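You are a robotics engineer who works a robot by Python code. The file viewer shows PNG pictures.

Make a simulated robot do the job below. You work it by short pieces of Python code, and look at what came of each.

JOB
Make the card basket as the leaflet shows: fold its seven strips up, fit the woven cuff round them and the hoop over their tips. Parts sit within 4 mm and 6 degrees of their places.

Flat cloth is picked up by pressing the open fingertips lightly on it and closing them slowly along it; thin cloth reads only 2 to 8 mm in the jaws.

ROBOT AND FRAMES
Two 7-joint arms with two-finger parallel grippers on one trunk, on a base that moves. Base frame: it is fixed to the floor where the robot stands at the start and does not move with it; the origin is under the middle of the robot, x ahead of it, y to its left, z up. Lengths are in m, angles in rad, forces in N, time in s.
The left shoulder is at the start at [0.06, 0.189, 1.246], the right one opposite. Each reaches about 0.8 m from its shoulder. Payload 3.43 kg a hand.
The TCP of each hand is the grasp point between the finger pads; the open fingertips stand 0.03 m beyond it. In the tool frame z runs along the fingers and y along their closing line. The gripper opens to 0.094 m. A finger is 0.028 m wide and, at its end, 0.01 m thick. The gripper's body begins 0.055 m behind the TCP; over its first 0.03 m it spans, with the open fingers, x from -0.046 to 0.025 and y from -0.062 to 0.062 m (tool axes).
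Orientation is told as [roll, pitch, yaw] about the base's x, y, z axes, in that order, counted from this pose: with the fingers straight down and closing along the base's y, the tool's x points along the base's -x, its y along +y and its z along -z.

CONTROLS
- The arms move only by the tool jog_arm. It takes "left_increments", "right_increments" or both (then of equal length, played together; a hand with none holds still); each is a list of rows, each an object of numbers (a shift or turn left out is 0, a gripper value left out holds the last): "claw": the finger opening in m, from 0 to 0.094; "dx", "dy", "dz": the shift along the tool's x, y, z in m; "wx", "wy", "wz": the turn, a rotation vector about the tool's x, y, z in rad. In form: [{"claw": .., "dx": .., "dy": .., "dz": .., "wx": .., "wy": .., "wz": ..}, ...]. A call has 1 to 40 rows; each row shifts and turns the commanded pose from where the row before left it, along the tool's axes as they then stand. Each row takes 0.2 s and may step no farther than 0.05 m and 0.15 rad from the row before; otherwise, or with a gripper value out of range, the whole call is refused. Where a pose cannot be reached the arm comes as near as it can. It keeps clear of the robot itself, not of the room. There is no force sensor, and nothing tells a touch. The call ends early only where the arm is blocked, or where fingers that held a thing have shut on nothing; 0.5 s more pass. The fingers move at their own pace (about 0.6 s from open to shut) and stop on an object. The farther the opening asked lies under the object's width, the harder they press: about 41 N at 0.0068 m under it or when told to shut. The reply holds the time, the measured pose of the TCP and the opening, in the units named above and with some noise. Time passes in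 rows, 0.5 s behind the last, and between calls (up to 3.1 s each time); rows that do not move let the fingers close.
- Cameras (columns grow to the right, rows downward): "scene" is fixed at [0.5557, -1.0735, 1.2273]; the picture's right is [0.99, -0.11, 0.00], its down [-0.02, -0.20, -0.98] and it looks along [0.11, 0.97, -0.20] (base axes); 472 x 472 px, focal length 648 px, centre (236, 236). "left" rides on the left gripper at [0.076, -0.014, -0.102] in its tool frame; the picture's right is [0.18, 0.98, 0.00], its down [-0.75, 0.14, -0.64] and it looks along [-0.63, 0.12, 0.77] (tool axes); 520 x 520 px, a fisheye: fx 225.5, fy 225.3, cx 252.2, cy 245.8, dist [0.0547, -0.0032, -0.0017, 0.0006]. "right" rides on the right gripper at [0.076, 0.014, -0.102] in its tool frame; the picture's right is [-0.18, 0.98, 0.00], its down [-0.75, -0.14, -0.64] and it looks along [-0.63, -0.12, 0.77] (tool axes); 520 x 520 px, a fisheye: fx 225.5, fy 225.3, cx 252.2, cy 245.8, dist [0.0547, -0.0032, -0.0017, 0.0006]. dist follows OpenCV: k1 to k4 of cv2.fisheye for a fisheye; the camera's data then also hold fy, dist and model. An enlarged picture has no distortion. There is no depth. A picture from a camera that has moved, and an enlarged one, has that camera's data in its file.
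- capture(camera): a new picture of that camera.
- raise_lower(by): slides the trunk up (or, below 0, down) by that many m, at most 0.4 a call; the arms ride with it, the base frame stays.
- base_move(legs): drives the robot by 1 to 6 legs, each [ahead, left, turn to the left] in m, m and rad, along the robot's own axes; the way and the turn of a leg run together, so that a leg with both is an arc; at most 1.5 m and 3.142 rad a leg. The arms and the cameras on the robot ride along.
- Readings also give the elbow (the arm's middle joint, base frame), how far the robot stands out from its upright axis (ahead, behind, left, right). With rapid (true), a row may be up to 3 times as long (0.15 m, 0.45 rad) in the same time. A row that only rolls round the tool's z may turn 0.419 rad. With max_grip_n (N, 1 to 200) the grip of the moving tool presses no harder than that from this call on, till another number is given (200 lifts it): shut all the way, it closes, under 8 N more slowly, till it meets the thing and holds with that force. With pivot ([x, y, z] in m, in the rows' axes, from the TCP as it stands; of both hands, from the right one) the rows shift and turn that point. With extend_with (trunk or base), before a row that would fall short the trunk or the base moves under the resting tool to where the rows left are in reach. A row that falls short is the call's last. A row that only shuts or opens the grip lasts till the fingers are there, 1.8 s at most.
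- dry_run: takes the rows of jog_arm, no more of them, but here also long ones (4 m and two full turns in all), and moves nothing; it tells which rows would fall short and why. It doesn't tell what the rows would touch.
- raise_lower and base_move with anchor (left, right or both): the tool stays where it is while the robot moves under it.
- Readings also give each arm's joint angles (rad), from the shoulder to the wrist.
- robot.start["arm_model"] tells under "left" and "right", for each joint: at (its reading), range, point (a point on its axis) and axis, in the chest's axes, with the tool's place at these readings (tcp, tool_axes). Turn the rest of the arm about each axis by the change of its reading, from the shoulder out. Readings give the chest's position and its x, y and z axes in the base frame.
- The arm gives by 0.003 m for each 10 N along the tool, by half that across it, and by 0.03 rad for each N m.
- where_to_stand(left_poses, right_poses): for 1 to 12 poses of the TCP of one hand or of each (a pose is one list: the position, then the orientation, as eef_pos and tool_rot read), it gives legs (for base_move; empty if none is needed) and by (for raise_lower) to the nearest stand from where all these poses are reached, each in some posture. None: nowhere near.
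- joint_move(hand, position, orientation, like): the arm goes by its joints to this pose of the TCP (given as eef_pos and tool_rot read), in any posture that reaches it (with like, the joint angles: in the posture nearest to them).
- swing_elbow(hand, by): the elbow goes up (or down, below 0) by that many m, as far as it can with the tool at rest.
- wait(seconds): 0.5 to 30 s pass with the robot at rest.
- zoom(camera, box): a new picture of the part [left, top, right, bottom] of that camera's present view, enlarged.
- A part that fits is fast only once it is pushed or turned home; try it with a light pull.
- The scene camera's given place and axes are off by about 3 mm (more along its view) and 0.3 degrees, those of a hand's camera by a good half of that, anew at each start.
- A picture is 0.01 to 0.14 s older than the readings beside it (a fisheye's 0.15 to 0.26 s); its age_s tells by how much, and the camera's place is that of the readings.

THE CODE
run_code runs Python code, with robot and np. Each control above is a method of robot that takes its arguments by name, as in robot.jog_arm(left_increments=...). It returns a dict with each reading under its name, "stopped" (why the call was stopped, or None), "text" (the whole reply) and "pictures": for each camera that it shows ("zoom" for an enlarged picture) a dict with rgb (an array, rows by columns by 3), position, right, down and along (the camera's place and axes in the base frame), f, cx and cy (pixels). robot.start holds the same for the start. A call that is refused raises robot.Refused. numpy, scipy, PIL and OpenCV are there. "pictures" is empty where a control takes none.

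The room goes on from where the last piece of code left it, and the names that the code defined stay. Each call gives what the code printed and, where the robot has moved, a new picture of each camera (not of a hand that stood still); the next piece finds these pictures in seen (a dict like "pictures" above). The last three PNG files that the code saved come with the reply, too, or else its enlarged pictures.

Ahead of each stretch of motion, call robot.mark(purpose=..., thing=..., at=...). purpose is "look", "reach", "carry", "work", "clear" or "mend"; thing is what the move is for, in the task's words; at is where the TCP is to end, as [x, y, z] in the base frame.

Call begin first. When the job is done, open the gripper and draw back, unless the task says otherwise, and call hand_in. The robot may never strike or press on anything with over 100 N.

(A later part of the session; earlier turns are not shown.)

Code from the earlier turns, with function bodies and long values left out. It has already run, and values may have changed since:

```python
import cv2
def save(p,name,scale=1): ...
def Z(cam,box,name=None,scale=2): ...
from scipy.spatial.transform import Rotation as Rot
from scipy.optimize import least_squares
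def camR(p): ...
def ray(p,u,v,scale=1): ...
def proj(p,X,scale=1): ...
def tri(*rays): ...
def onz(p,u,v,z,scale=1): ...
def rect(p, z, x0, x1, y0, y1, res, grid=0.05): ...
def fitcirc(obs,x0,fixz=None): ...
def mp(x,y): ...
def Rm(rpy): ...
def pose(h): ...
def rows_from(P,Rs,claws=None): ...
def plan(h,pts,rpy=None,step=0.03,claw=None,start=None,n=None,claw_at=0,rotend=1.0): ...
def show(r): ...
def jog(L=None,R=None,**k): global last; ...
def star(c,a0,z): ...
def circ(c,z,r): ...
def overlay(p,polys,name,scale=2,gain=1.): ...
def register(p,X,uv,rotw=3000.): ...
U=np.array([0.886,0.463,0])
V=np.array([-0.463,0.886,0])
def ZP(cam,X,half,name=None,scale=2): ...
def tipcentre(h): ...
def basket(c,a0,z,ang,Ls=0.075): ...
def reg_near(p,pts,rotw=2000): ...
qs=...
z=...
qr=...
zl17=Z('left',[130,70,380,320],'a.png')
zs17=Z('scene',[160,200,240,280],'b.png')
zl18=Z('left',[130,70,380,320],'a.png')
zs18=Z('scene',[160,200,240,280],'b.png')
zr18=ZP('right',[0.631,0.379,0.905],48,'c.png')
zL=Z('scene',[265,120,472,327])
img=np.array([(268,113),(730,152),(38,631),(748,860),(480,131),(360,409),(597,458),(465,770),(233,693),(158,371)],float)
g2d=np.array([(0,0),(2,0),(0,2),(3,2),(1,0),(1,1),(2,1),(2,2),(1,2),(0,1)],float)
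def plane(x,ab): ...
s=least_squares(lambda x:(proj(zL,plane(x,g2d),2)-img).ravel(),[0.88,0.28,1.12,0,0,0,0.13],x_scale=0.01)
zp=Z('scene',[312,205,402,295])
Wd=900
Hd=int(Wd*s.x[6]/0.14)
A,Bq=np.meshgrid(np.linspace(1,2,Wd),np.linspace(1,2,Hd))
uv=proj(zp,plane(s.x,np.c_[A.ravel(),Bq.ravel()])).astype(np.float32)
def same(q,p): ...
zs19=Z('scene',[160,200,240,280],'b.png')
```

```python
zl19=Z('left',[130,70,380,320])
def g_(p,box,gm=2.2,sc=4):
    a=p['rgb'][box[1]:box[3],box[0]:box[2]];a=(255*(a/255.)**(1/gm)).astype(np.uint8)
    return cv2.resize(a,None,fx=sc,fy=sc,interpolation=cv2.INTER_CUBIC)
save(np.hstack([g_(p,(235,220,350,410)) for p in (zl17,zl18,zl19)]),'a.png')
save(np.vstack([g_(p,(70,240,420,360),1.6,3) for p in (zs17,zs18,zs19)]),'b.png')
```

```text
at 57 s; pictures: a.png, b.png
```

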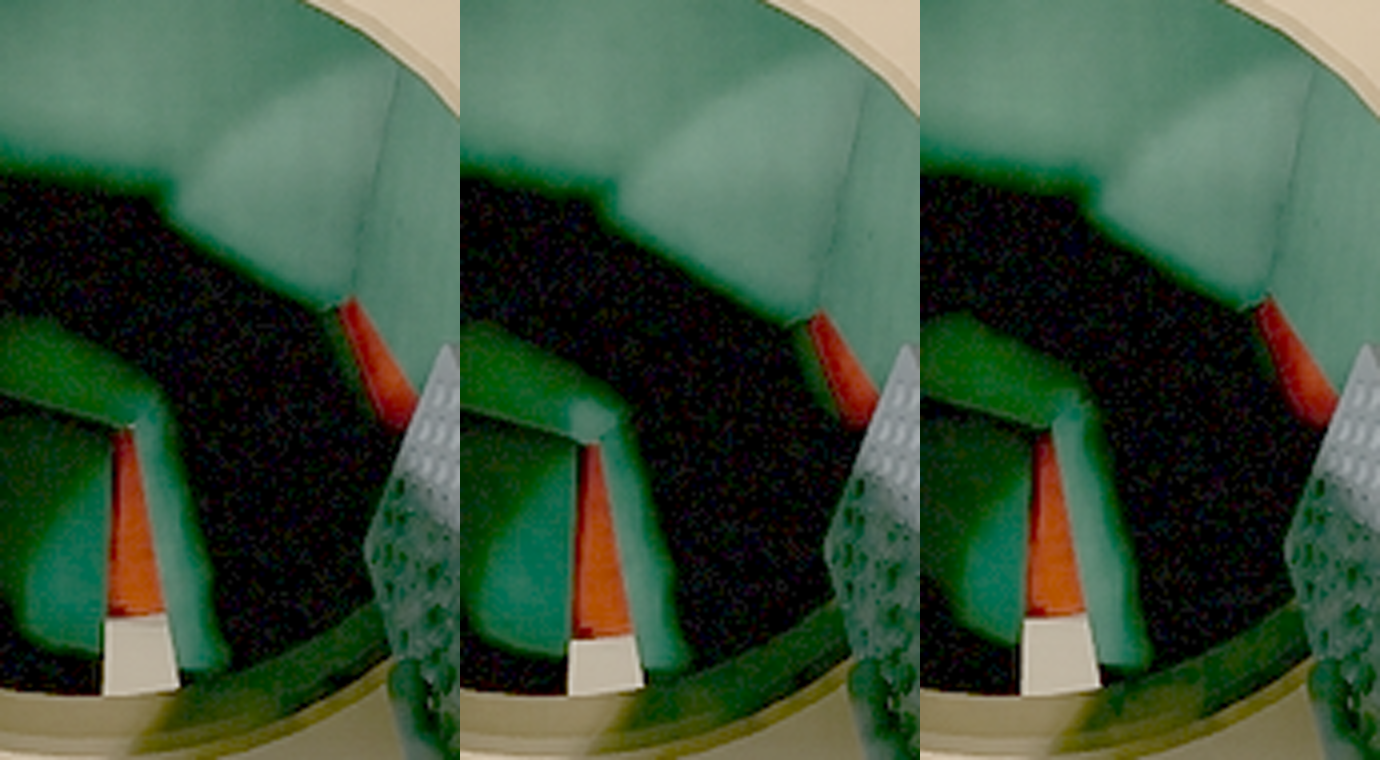

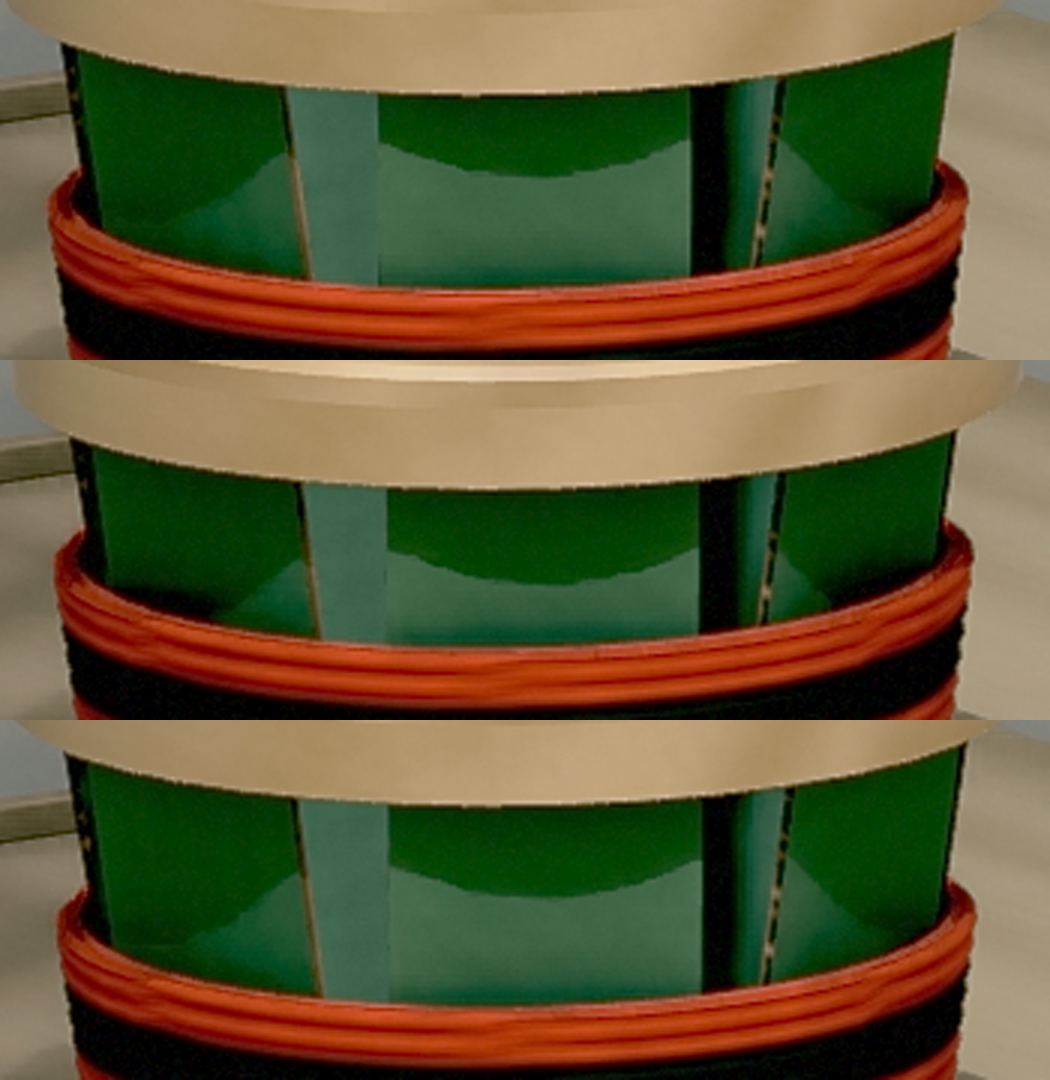

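```python
robot.mark(purpose='work',thing='hoop, lifted clear and pressed home again',at=[0.631,0.3775,0.946])
p,e=pose('left');ph2=p.copy()
up=p+[0,0,0.011]
jog(L=plan('left',[up],n=3)+plan('left',[p+[0,0,-0.0165]],start=(up,e),n=9)+[{'dz':0.}],max_grip_n=38)
print(pose('left')[0]-ph2)
zl20=Z('left',[130,70,380,320],'a.png')
zs20=Z('scene',[160,200,240,280],'b.png')
```

```text
t 59.2 stopped None
left [0.6318, 0.3769, 0.9475] [-0.003, 0.0, 0.354] 0.0713 q [-0.155, 1.012, 0.262, 1.19, 0.005, 0.679, 0.021] elbow [0.4458, 0.3141, 1.3415]
right [0.4965, 0.1109, 0.9721] [0.004, -0.007, 0.047] 0.0501 q [-0.492, 0.497, 0.45, 2.145, -0.068, 0.044, 0.998] elbow [0.4658, 0.07, 1.4478]
[ 0.0011 -0.0004 -0.0057]
at 60 s; pictures: scene, left, a.png, b.png
```

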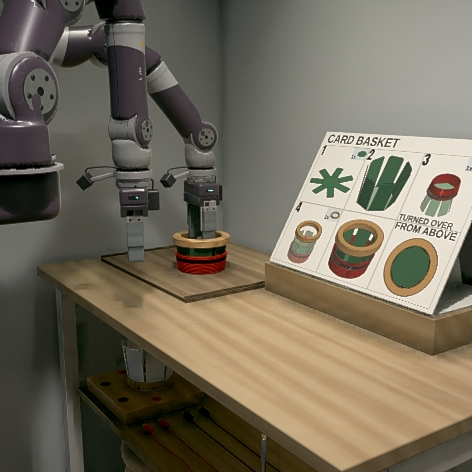

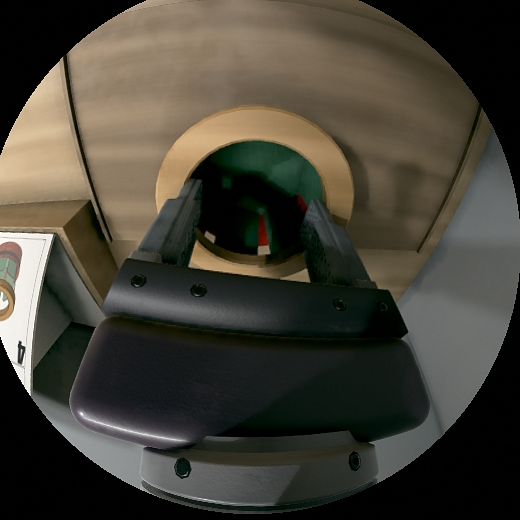

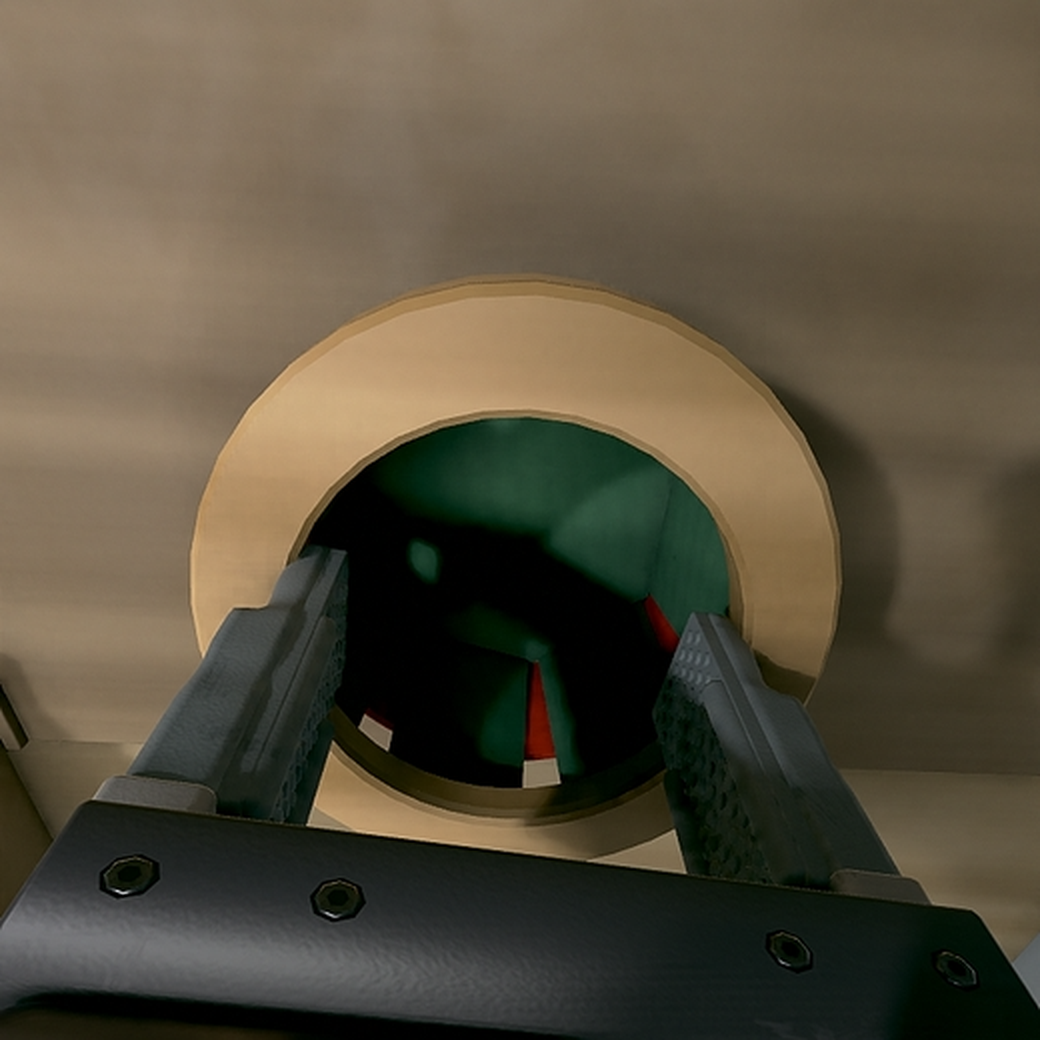

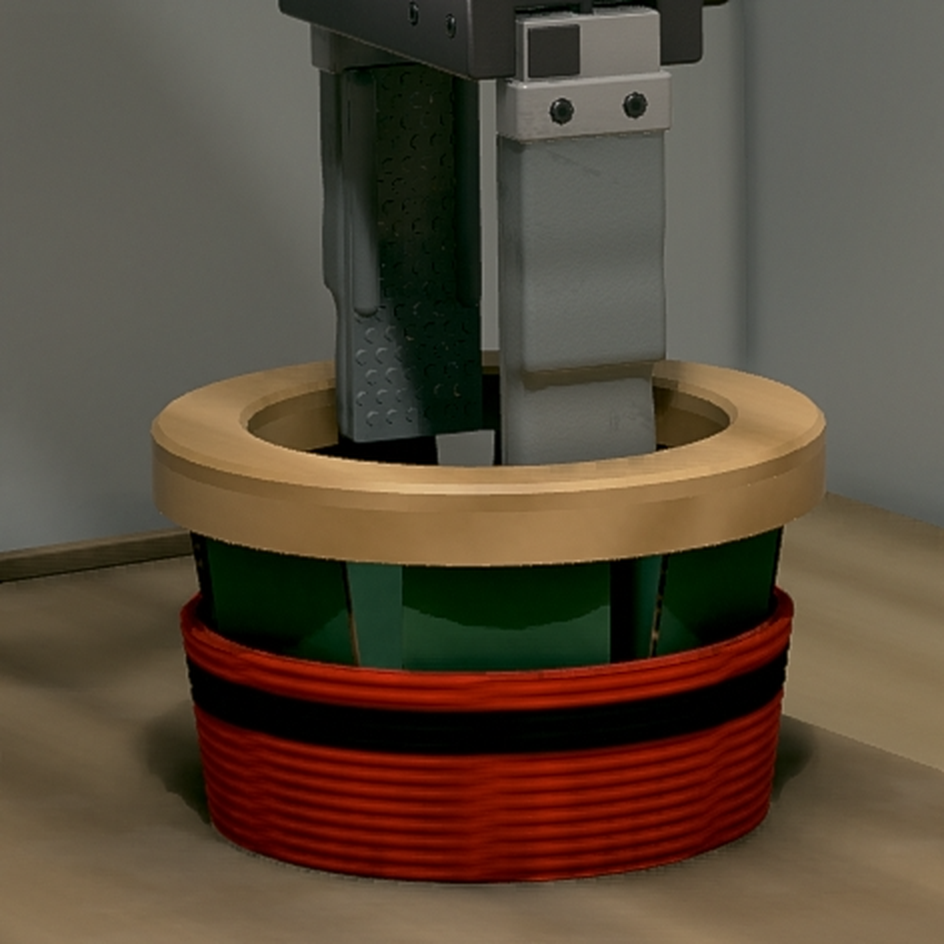

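```python
robot.mark(purpose='work',thing='hoop, light pull to check the fits',at=[0.631,0.3775,0.9505])
jog(L=[{'dz':-0.004},{'dz':-0.0045},{'dz':-0.0035},{'dz':-0.002}])
print(pose('left')[0]-ph2)
zl21=Z('left',[130,70,380,320])
zs21=Z('scene',[160,200,240,280],'b.png')
save(np.vstack([g_(p,(70,240,420,450),1.6,2) for p in (zs20,zs21)]),'a.png')
```

```text
t 60.9 stopped None
left [0.632, 0.3767, 0.9498] [0.0, 0.002, 0.354] 0.0713 q [-0.157, 0.983, 0.272, 1.218, 0.0, 0.668, 0.028] elbow [0.4465, 0.3134, 1.3484]
right [0.4975, 0.1113, 0.9746] [0.004, -0.006, 0.046] 0.0501 q [-0.494, 0.49, 0.45, 2.15, -0.072, 0.044, 1.004] elbow [0.4689, 0.0674, 1.4524]
[ 0.0013 -0.0006 -0.0034]
at 61 s; pictures: scene, left, b.png, a.png
```

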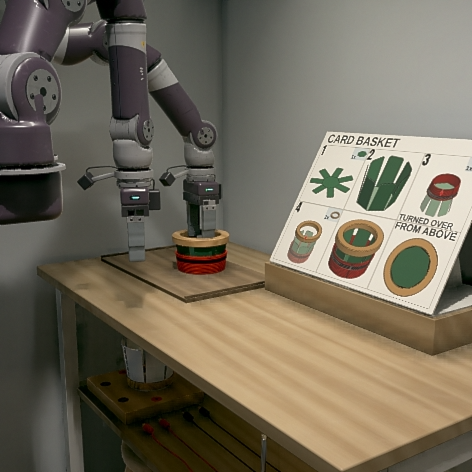

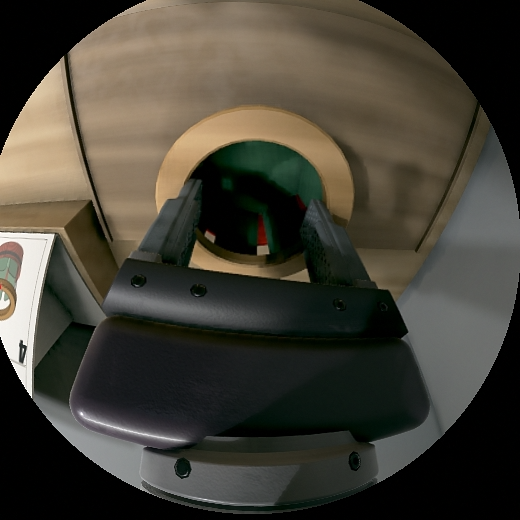

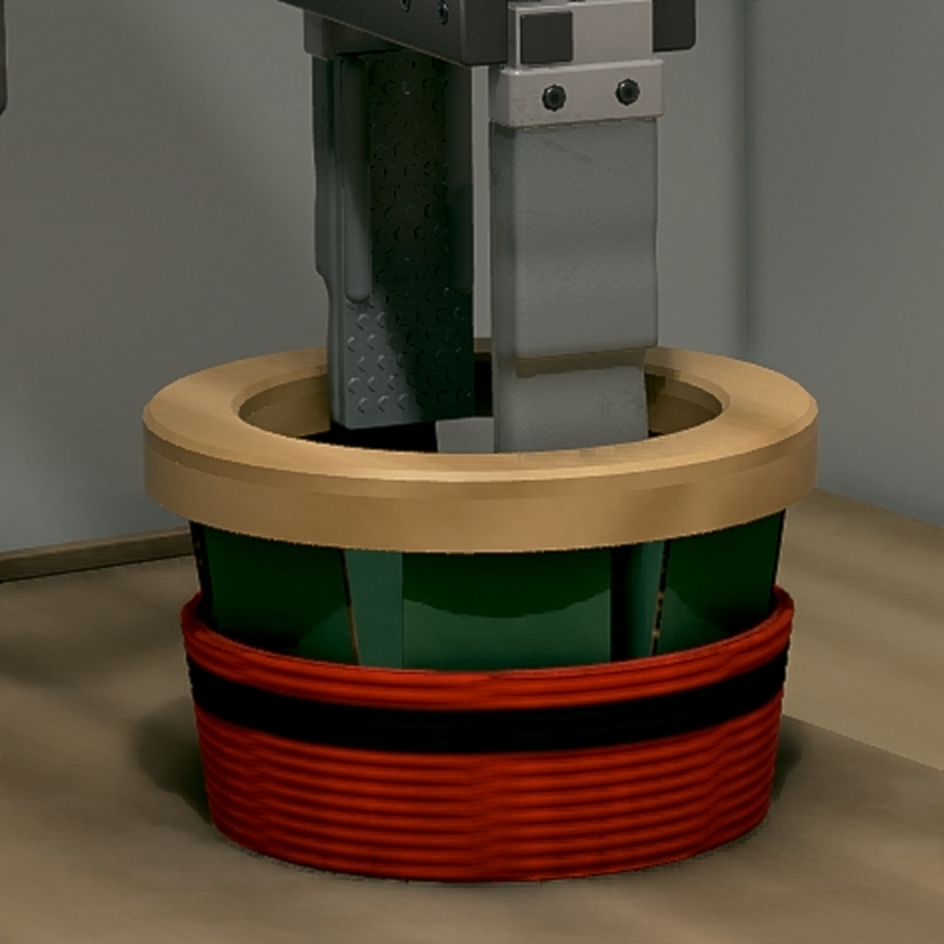

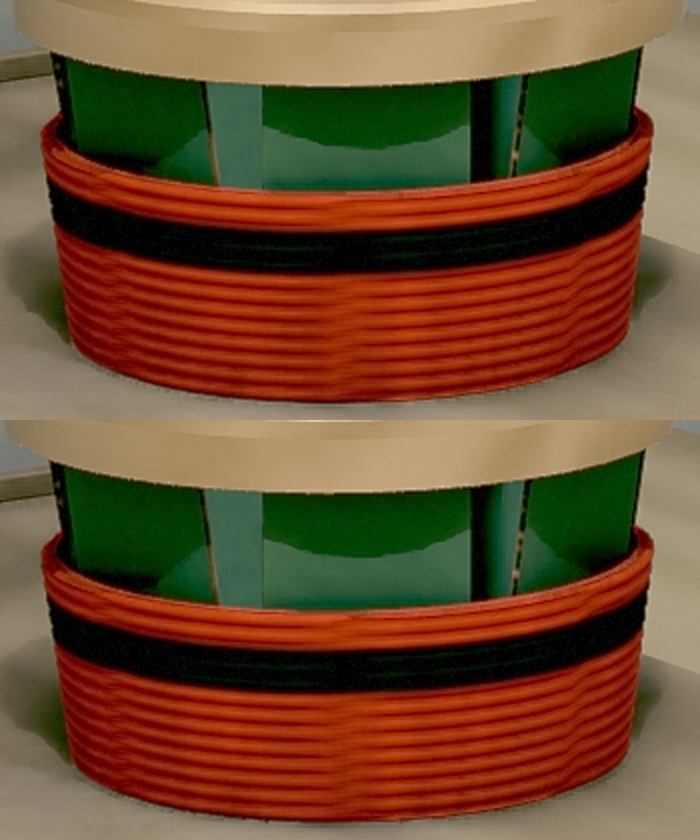

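```python
p,e=pose('left')
robot.mark(purpose='work',thing='hoop seated over the tips',at=[0.633,0.3768,0.947])
jog(L=plan('left',[p+[0.0012,0,-0.0055]],n=3))
zs22=Z('scene',[160,200,240,280],'a.png')
p,e=pose('left')
robot.mark(purpose='clear',thing='hoop',at=[0.52,0.385,1.07])
jog(L=[{'claw':0.056}]+plan('left',[p+[0,0,0.085],[0.52,0.385,1.07]],step=0.03))
zs23=Z('scene',[160,200,240,280],'b.png')
zl23=ZP('left',[0.633,0.379,0.9],65,'c.png')
```

```text
t 61.8 stopped None
left [0.6333, 0.3771, 0.9474] [-0.001, 0.002, 0.354] 0.0713 q [-0.157, 0.998, 0.267, 1.203, 0.002, 0.674, 0.024] elbow [0.4455, 0.3164, 1.3447]
right [0.4966, 0.1122, 0.9736] [0.004, -0.006, 0.046] 0.0501 q [-0.494, 0.492, 0.45, 2.149, -0.072, 0.044, 1.004] elbow [0.4668, 0.074, 1.4478]
t 64.4 stopped None
left [0.5189, 0.3852, 1.0667] [-0.004, 0.002, 0.355] 0.0562 q [-0.042, 0.443, 0.37, 1.728, 0.005, 0.602, -0.093] elbow [0.355, 0.3084, 1.4755]
right [0.4969, 0.1125, 0.9733] [0.004, -0.006, 0.046] 0.0501 q [-0.492, 0.504, 0.473, 2.128, -0.091, 0.031, 1.023] elbow [0.4704, 0.0732, 1.449]
at 64 s; pictures: scene, left, a.png, b.png, c.png
```

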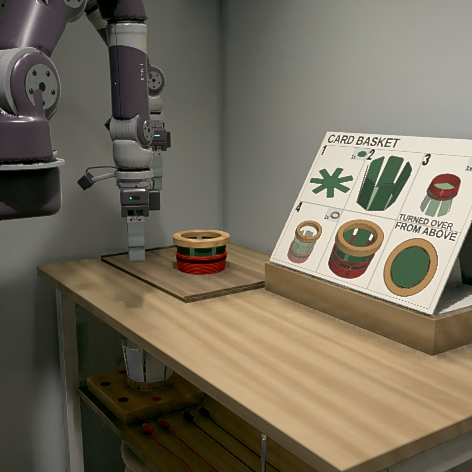

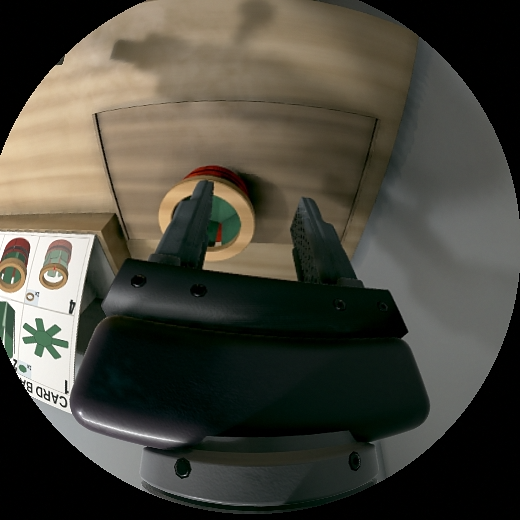

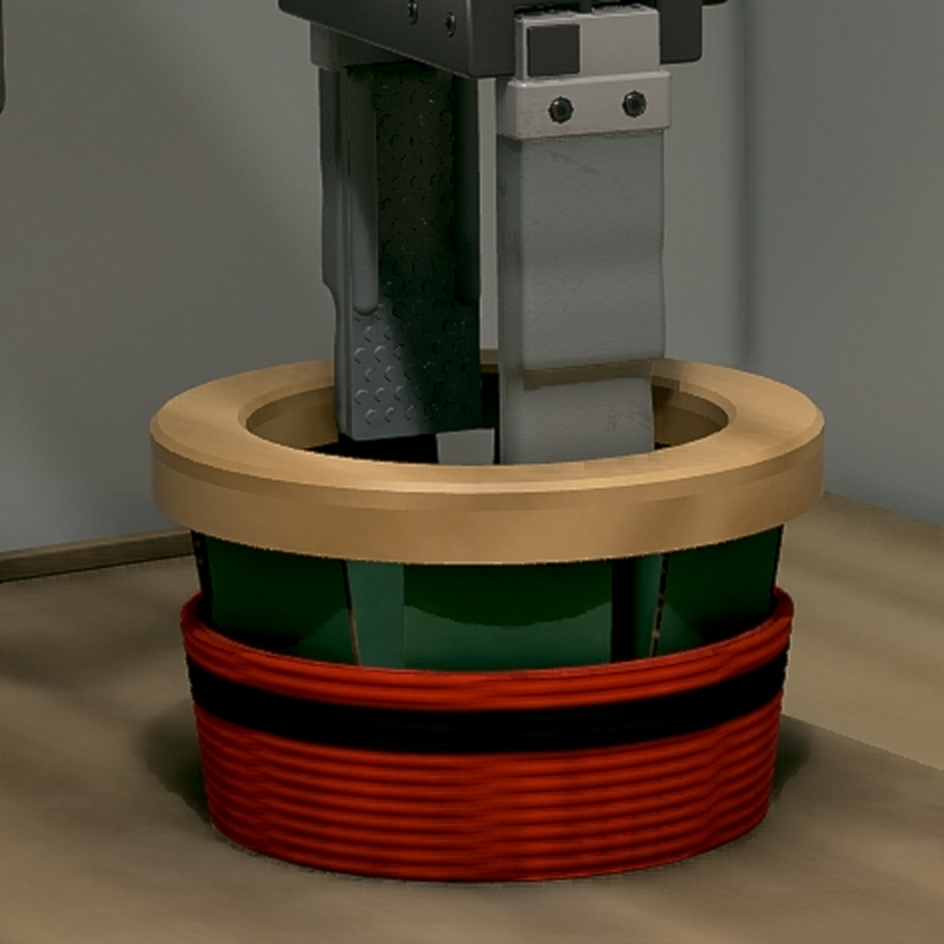

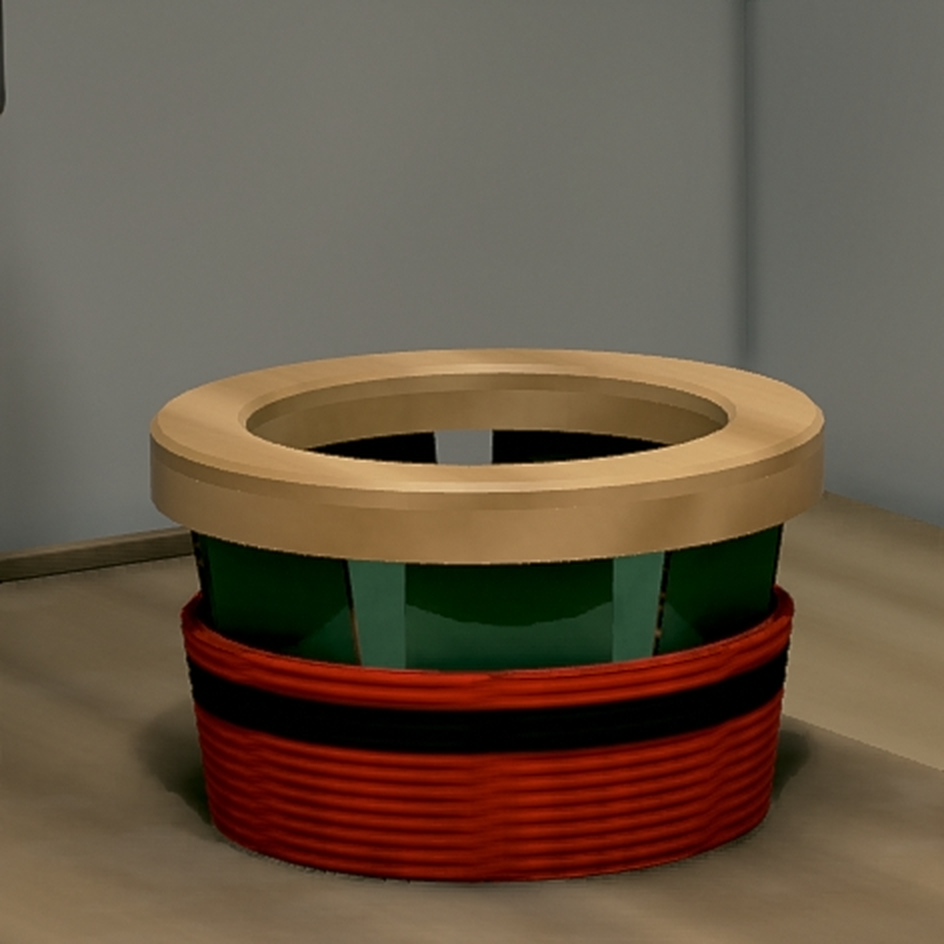

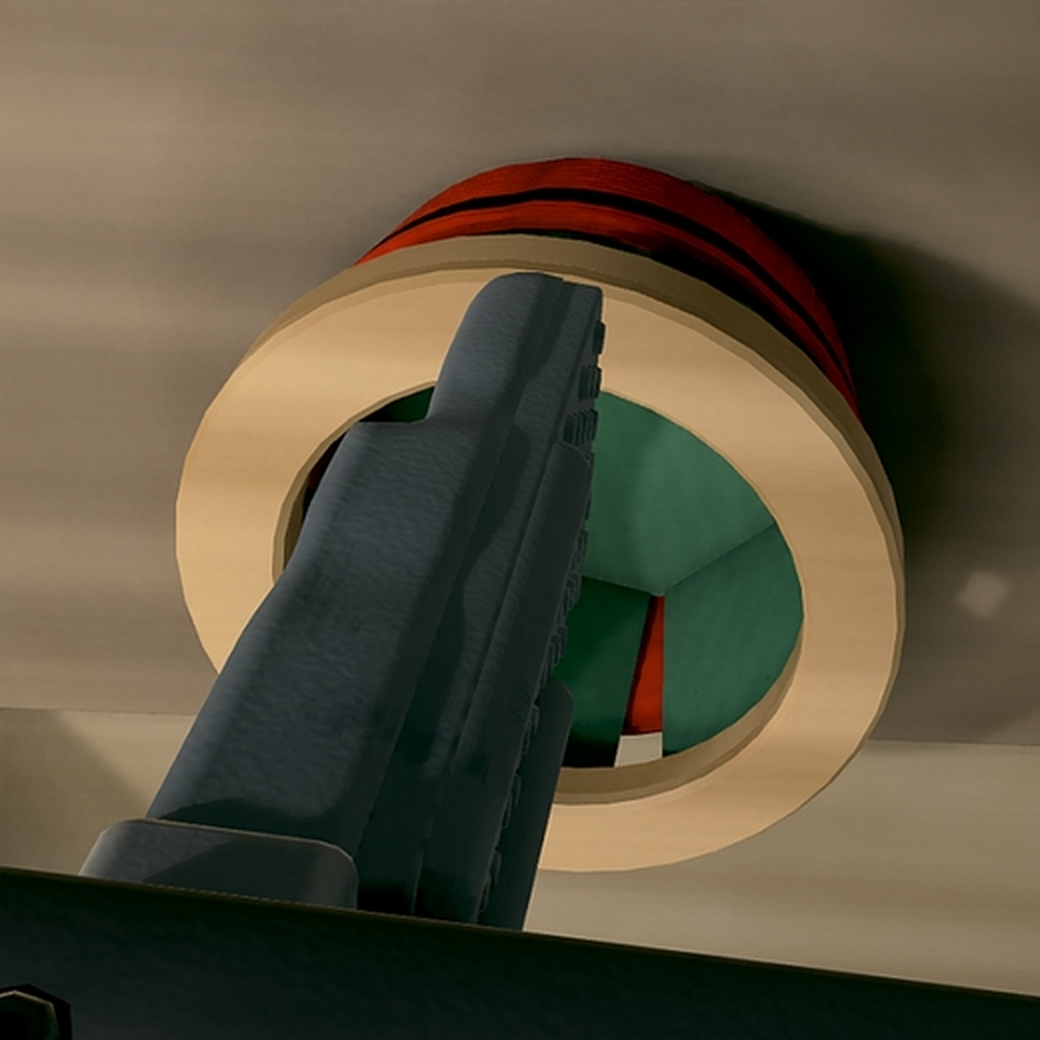

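```python
robot.mark(purpose='clear',thing='card basket',at=pose('left')[0].tolist())
jog(L=[{'claw':0.094}],R=[{'claw':0.094}])
zs24=Z('scene',[160,200,240,280]);zl24=ZP('left',[0.633,0.379,0.9],65);zr24=ZP('right',[0.631,0.379,0.895],50)
def model(c,dz=0): return [circ(c,0.9117+dz,0.0645),circ(c,0.9255+dz,0.0645),circ(c,0.8475+dz,0.0545),circ(c,0.888+dz,0.0595)]
overlay(same(qs,zs24),model([0.6343,0.3795]),'a.png');overlay(same(qr,zr24),model([0.6343,0.3795]),'b.png')
overlay(zl24,model([0.6315,0.378],0.0015)+[np.array([b[0] for b in basket([0.6315,0.378],np.radians(-89.5),0.85,1.43)])],'c.png',gain=1.4)
```

```text
t 65.0 stopped None
left [0.5188, 0.3852, 1.0666] [0.001, 0.002, 0.355] 0.094 q [-0.044, 0.442, 0.37, 1.728, -0.002, 0.602, -0.086] elbow [0.355, 0.3084, 1.4755]
right [0.4967, 0.1125, 0.9738] [0.002, -0.003, 0.045] 0.0936 q [-0.494, 0.506, 0.466, 2.131, -0.08, 0.033, 1.014] elbow [0.4704, 0.0732, 1.449]
at 65 s; pictures: scene, right, left, a.png, b.png, c.png
```

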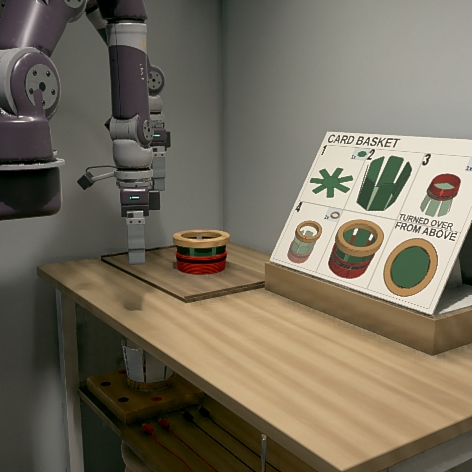

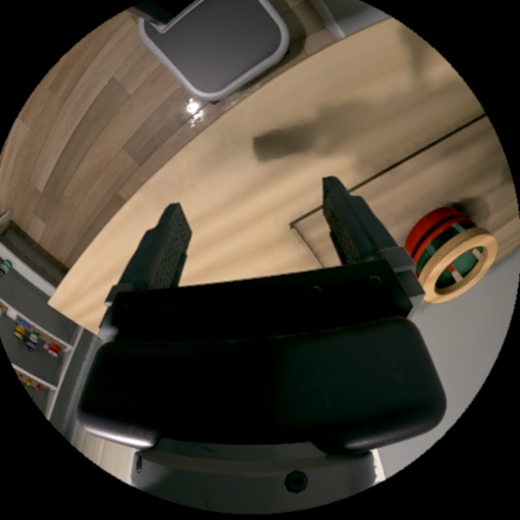

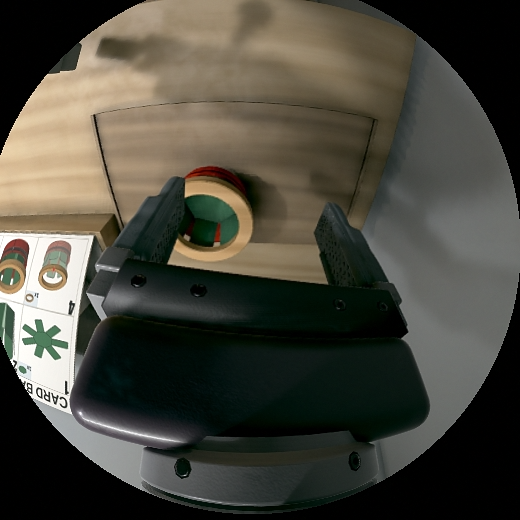

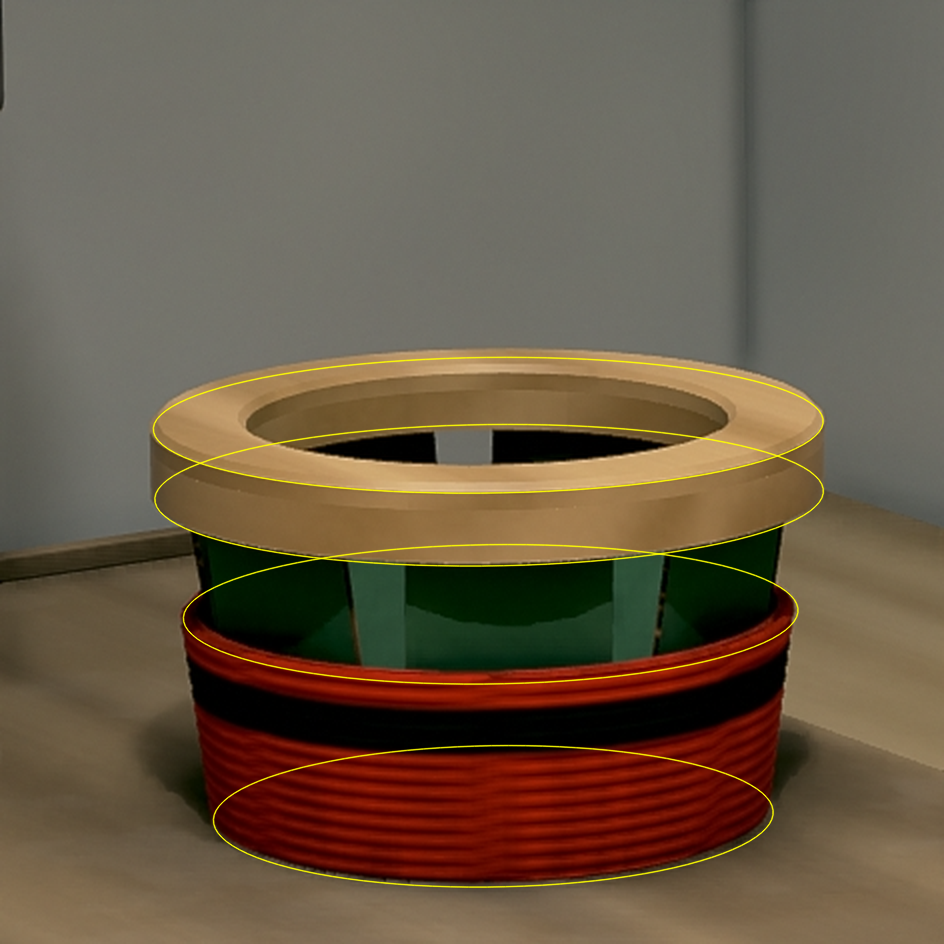

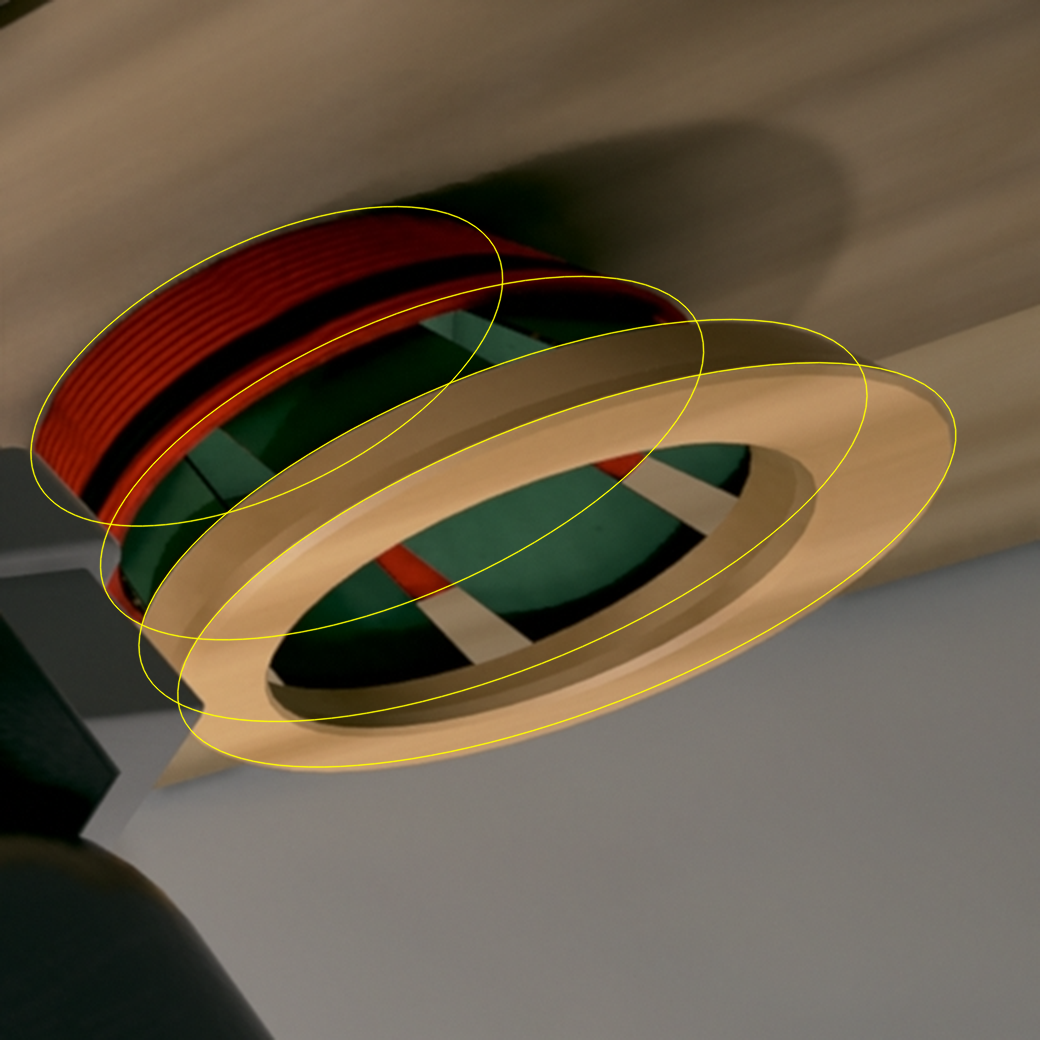

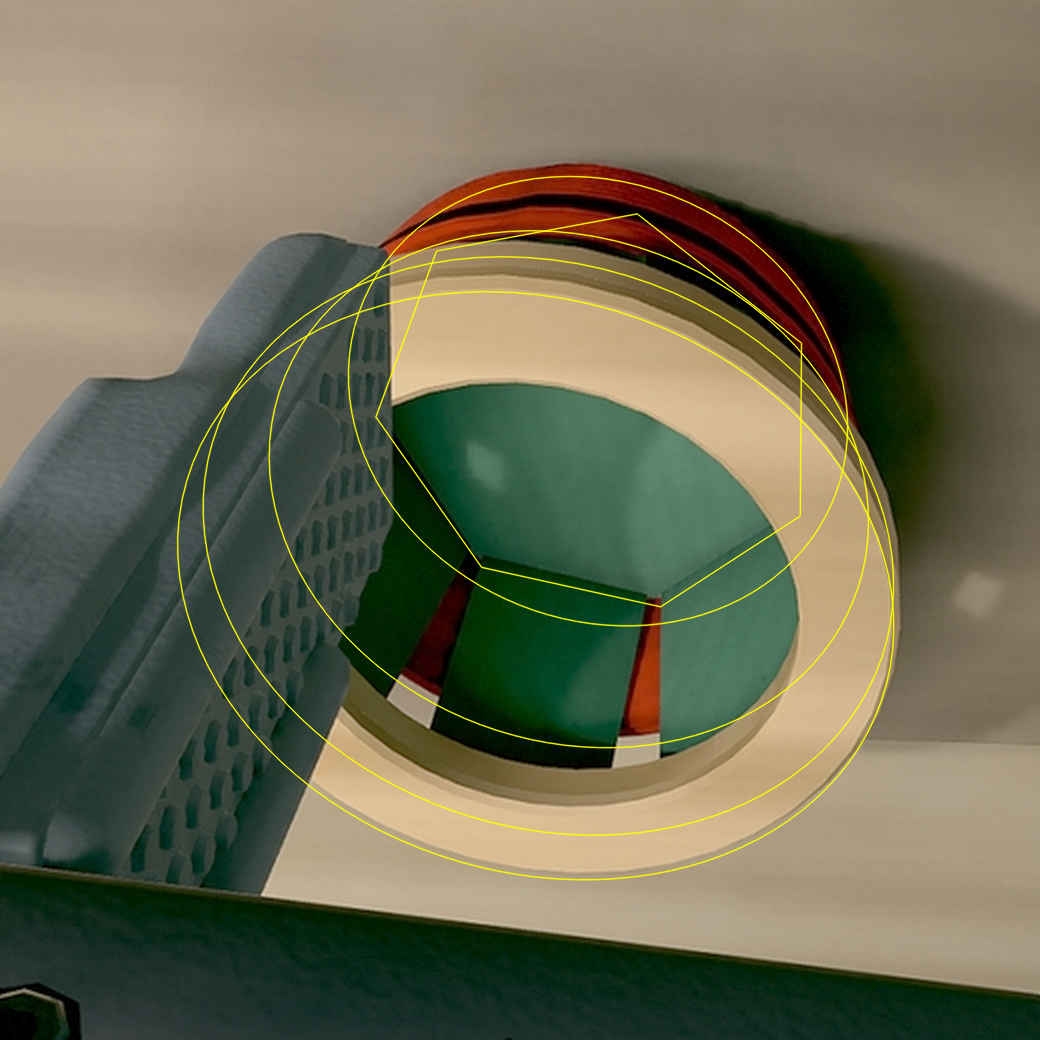

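Request:
hand_in()

```text
Handed in.
```

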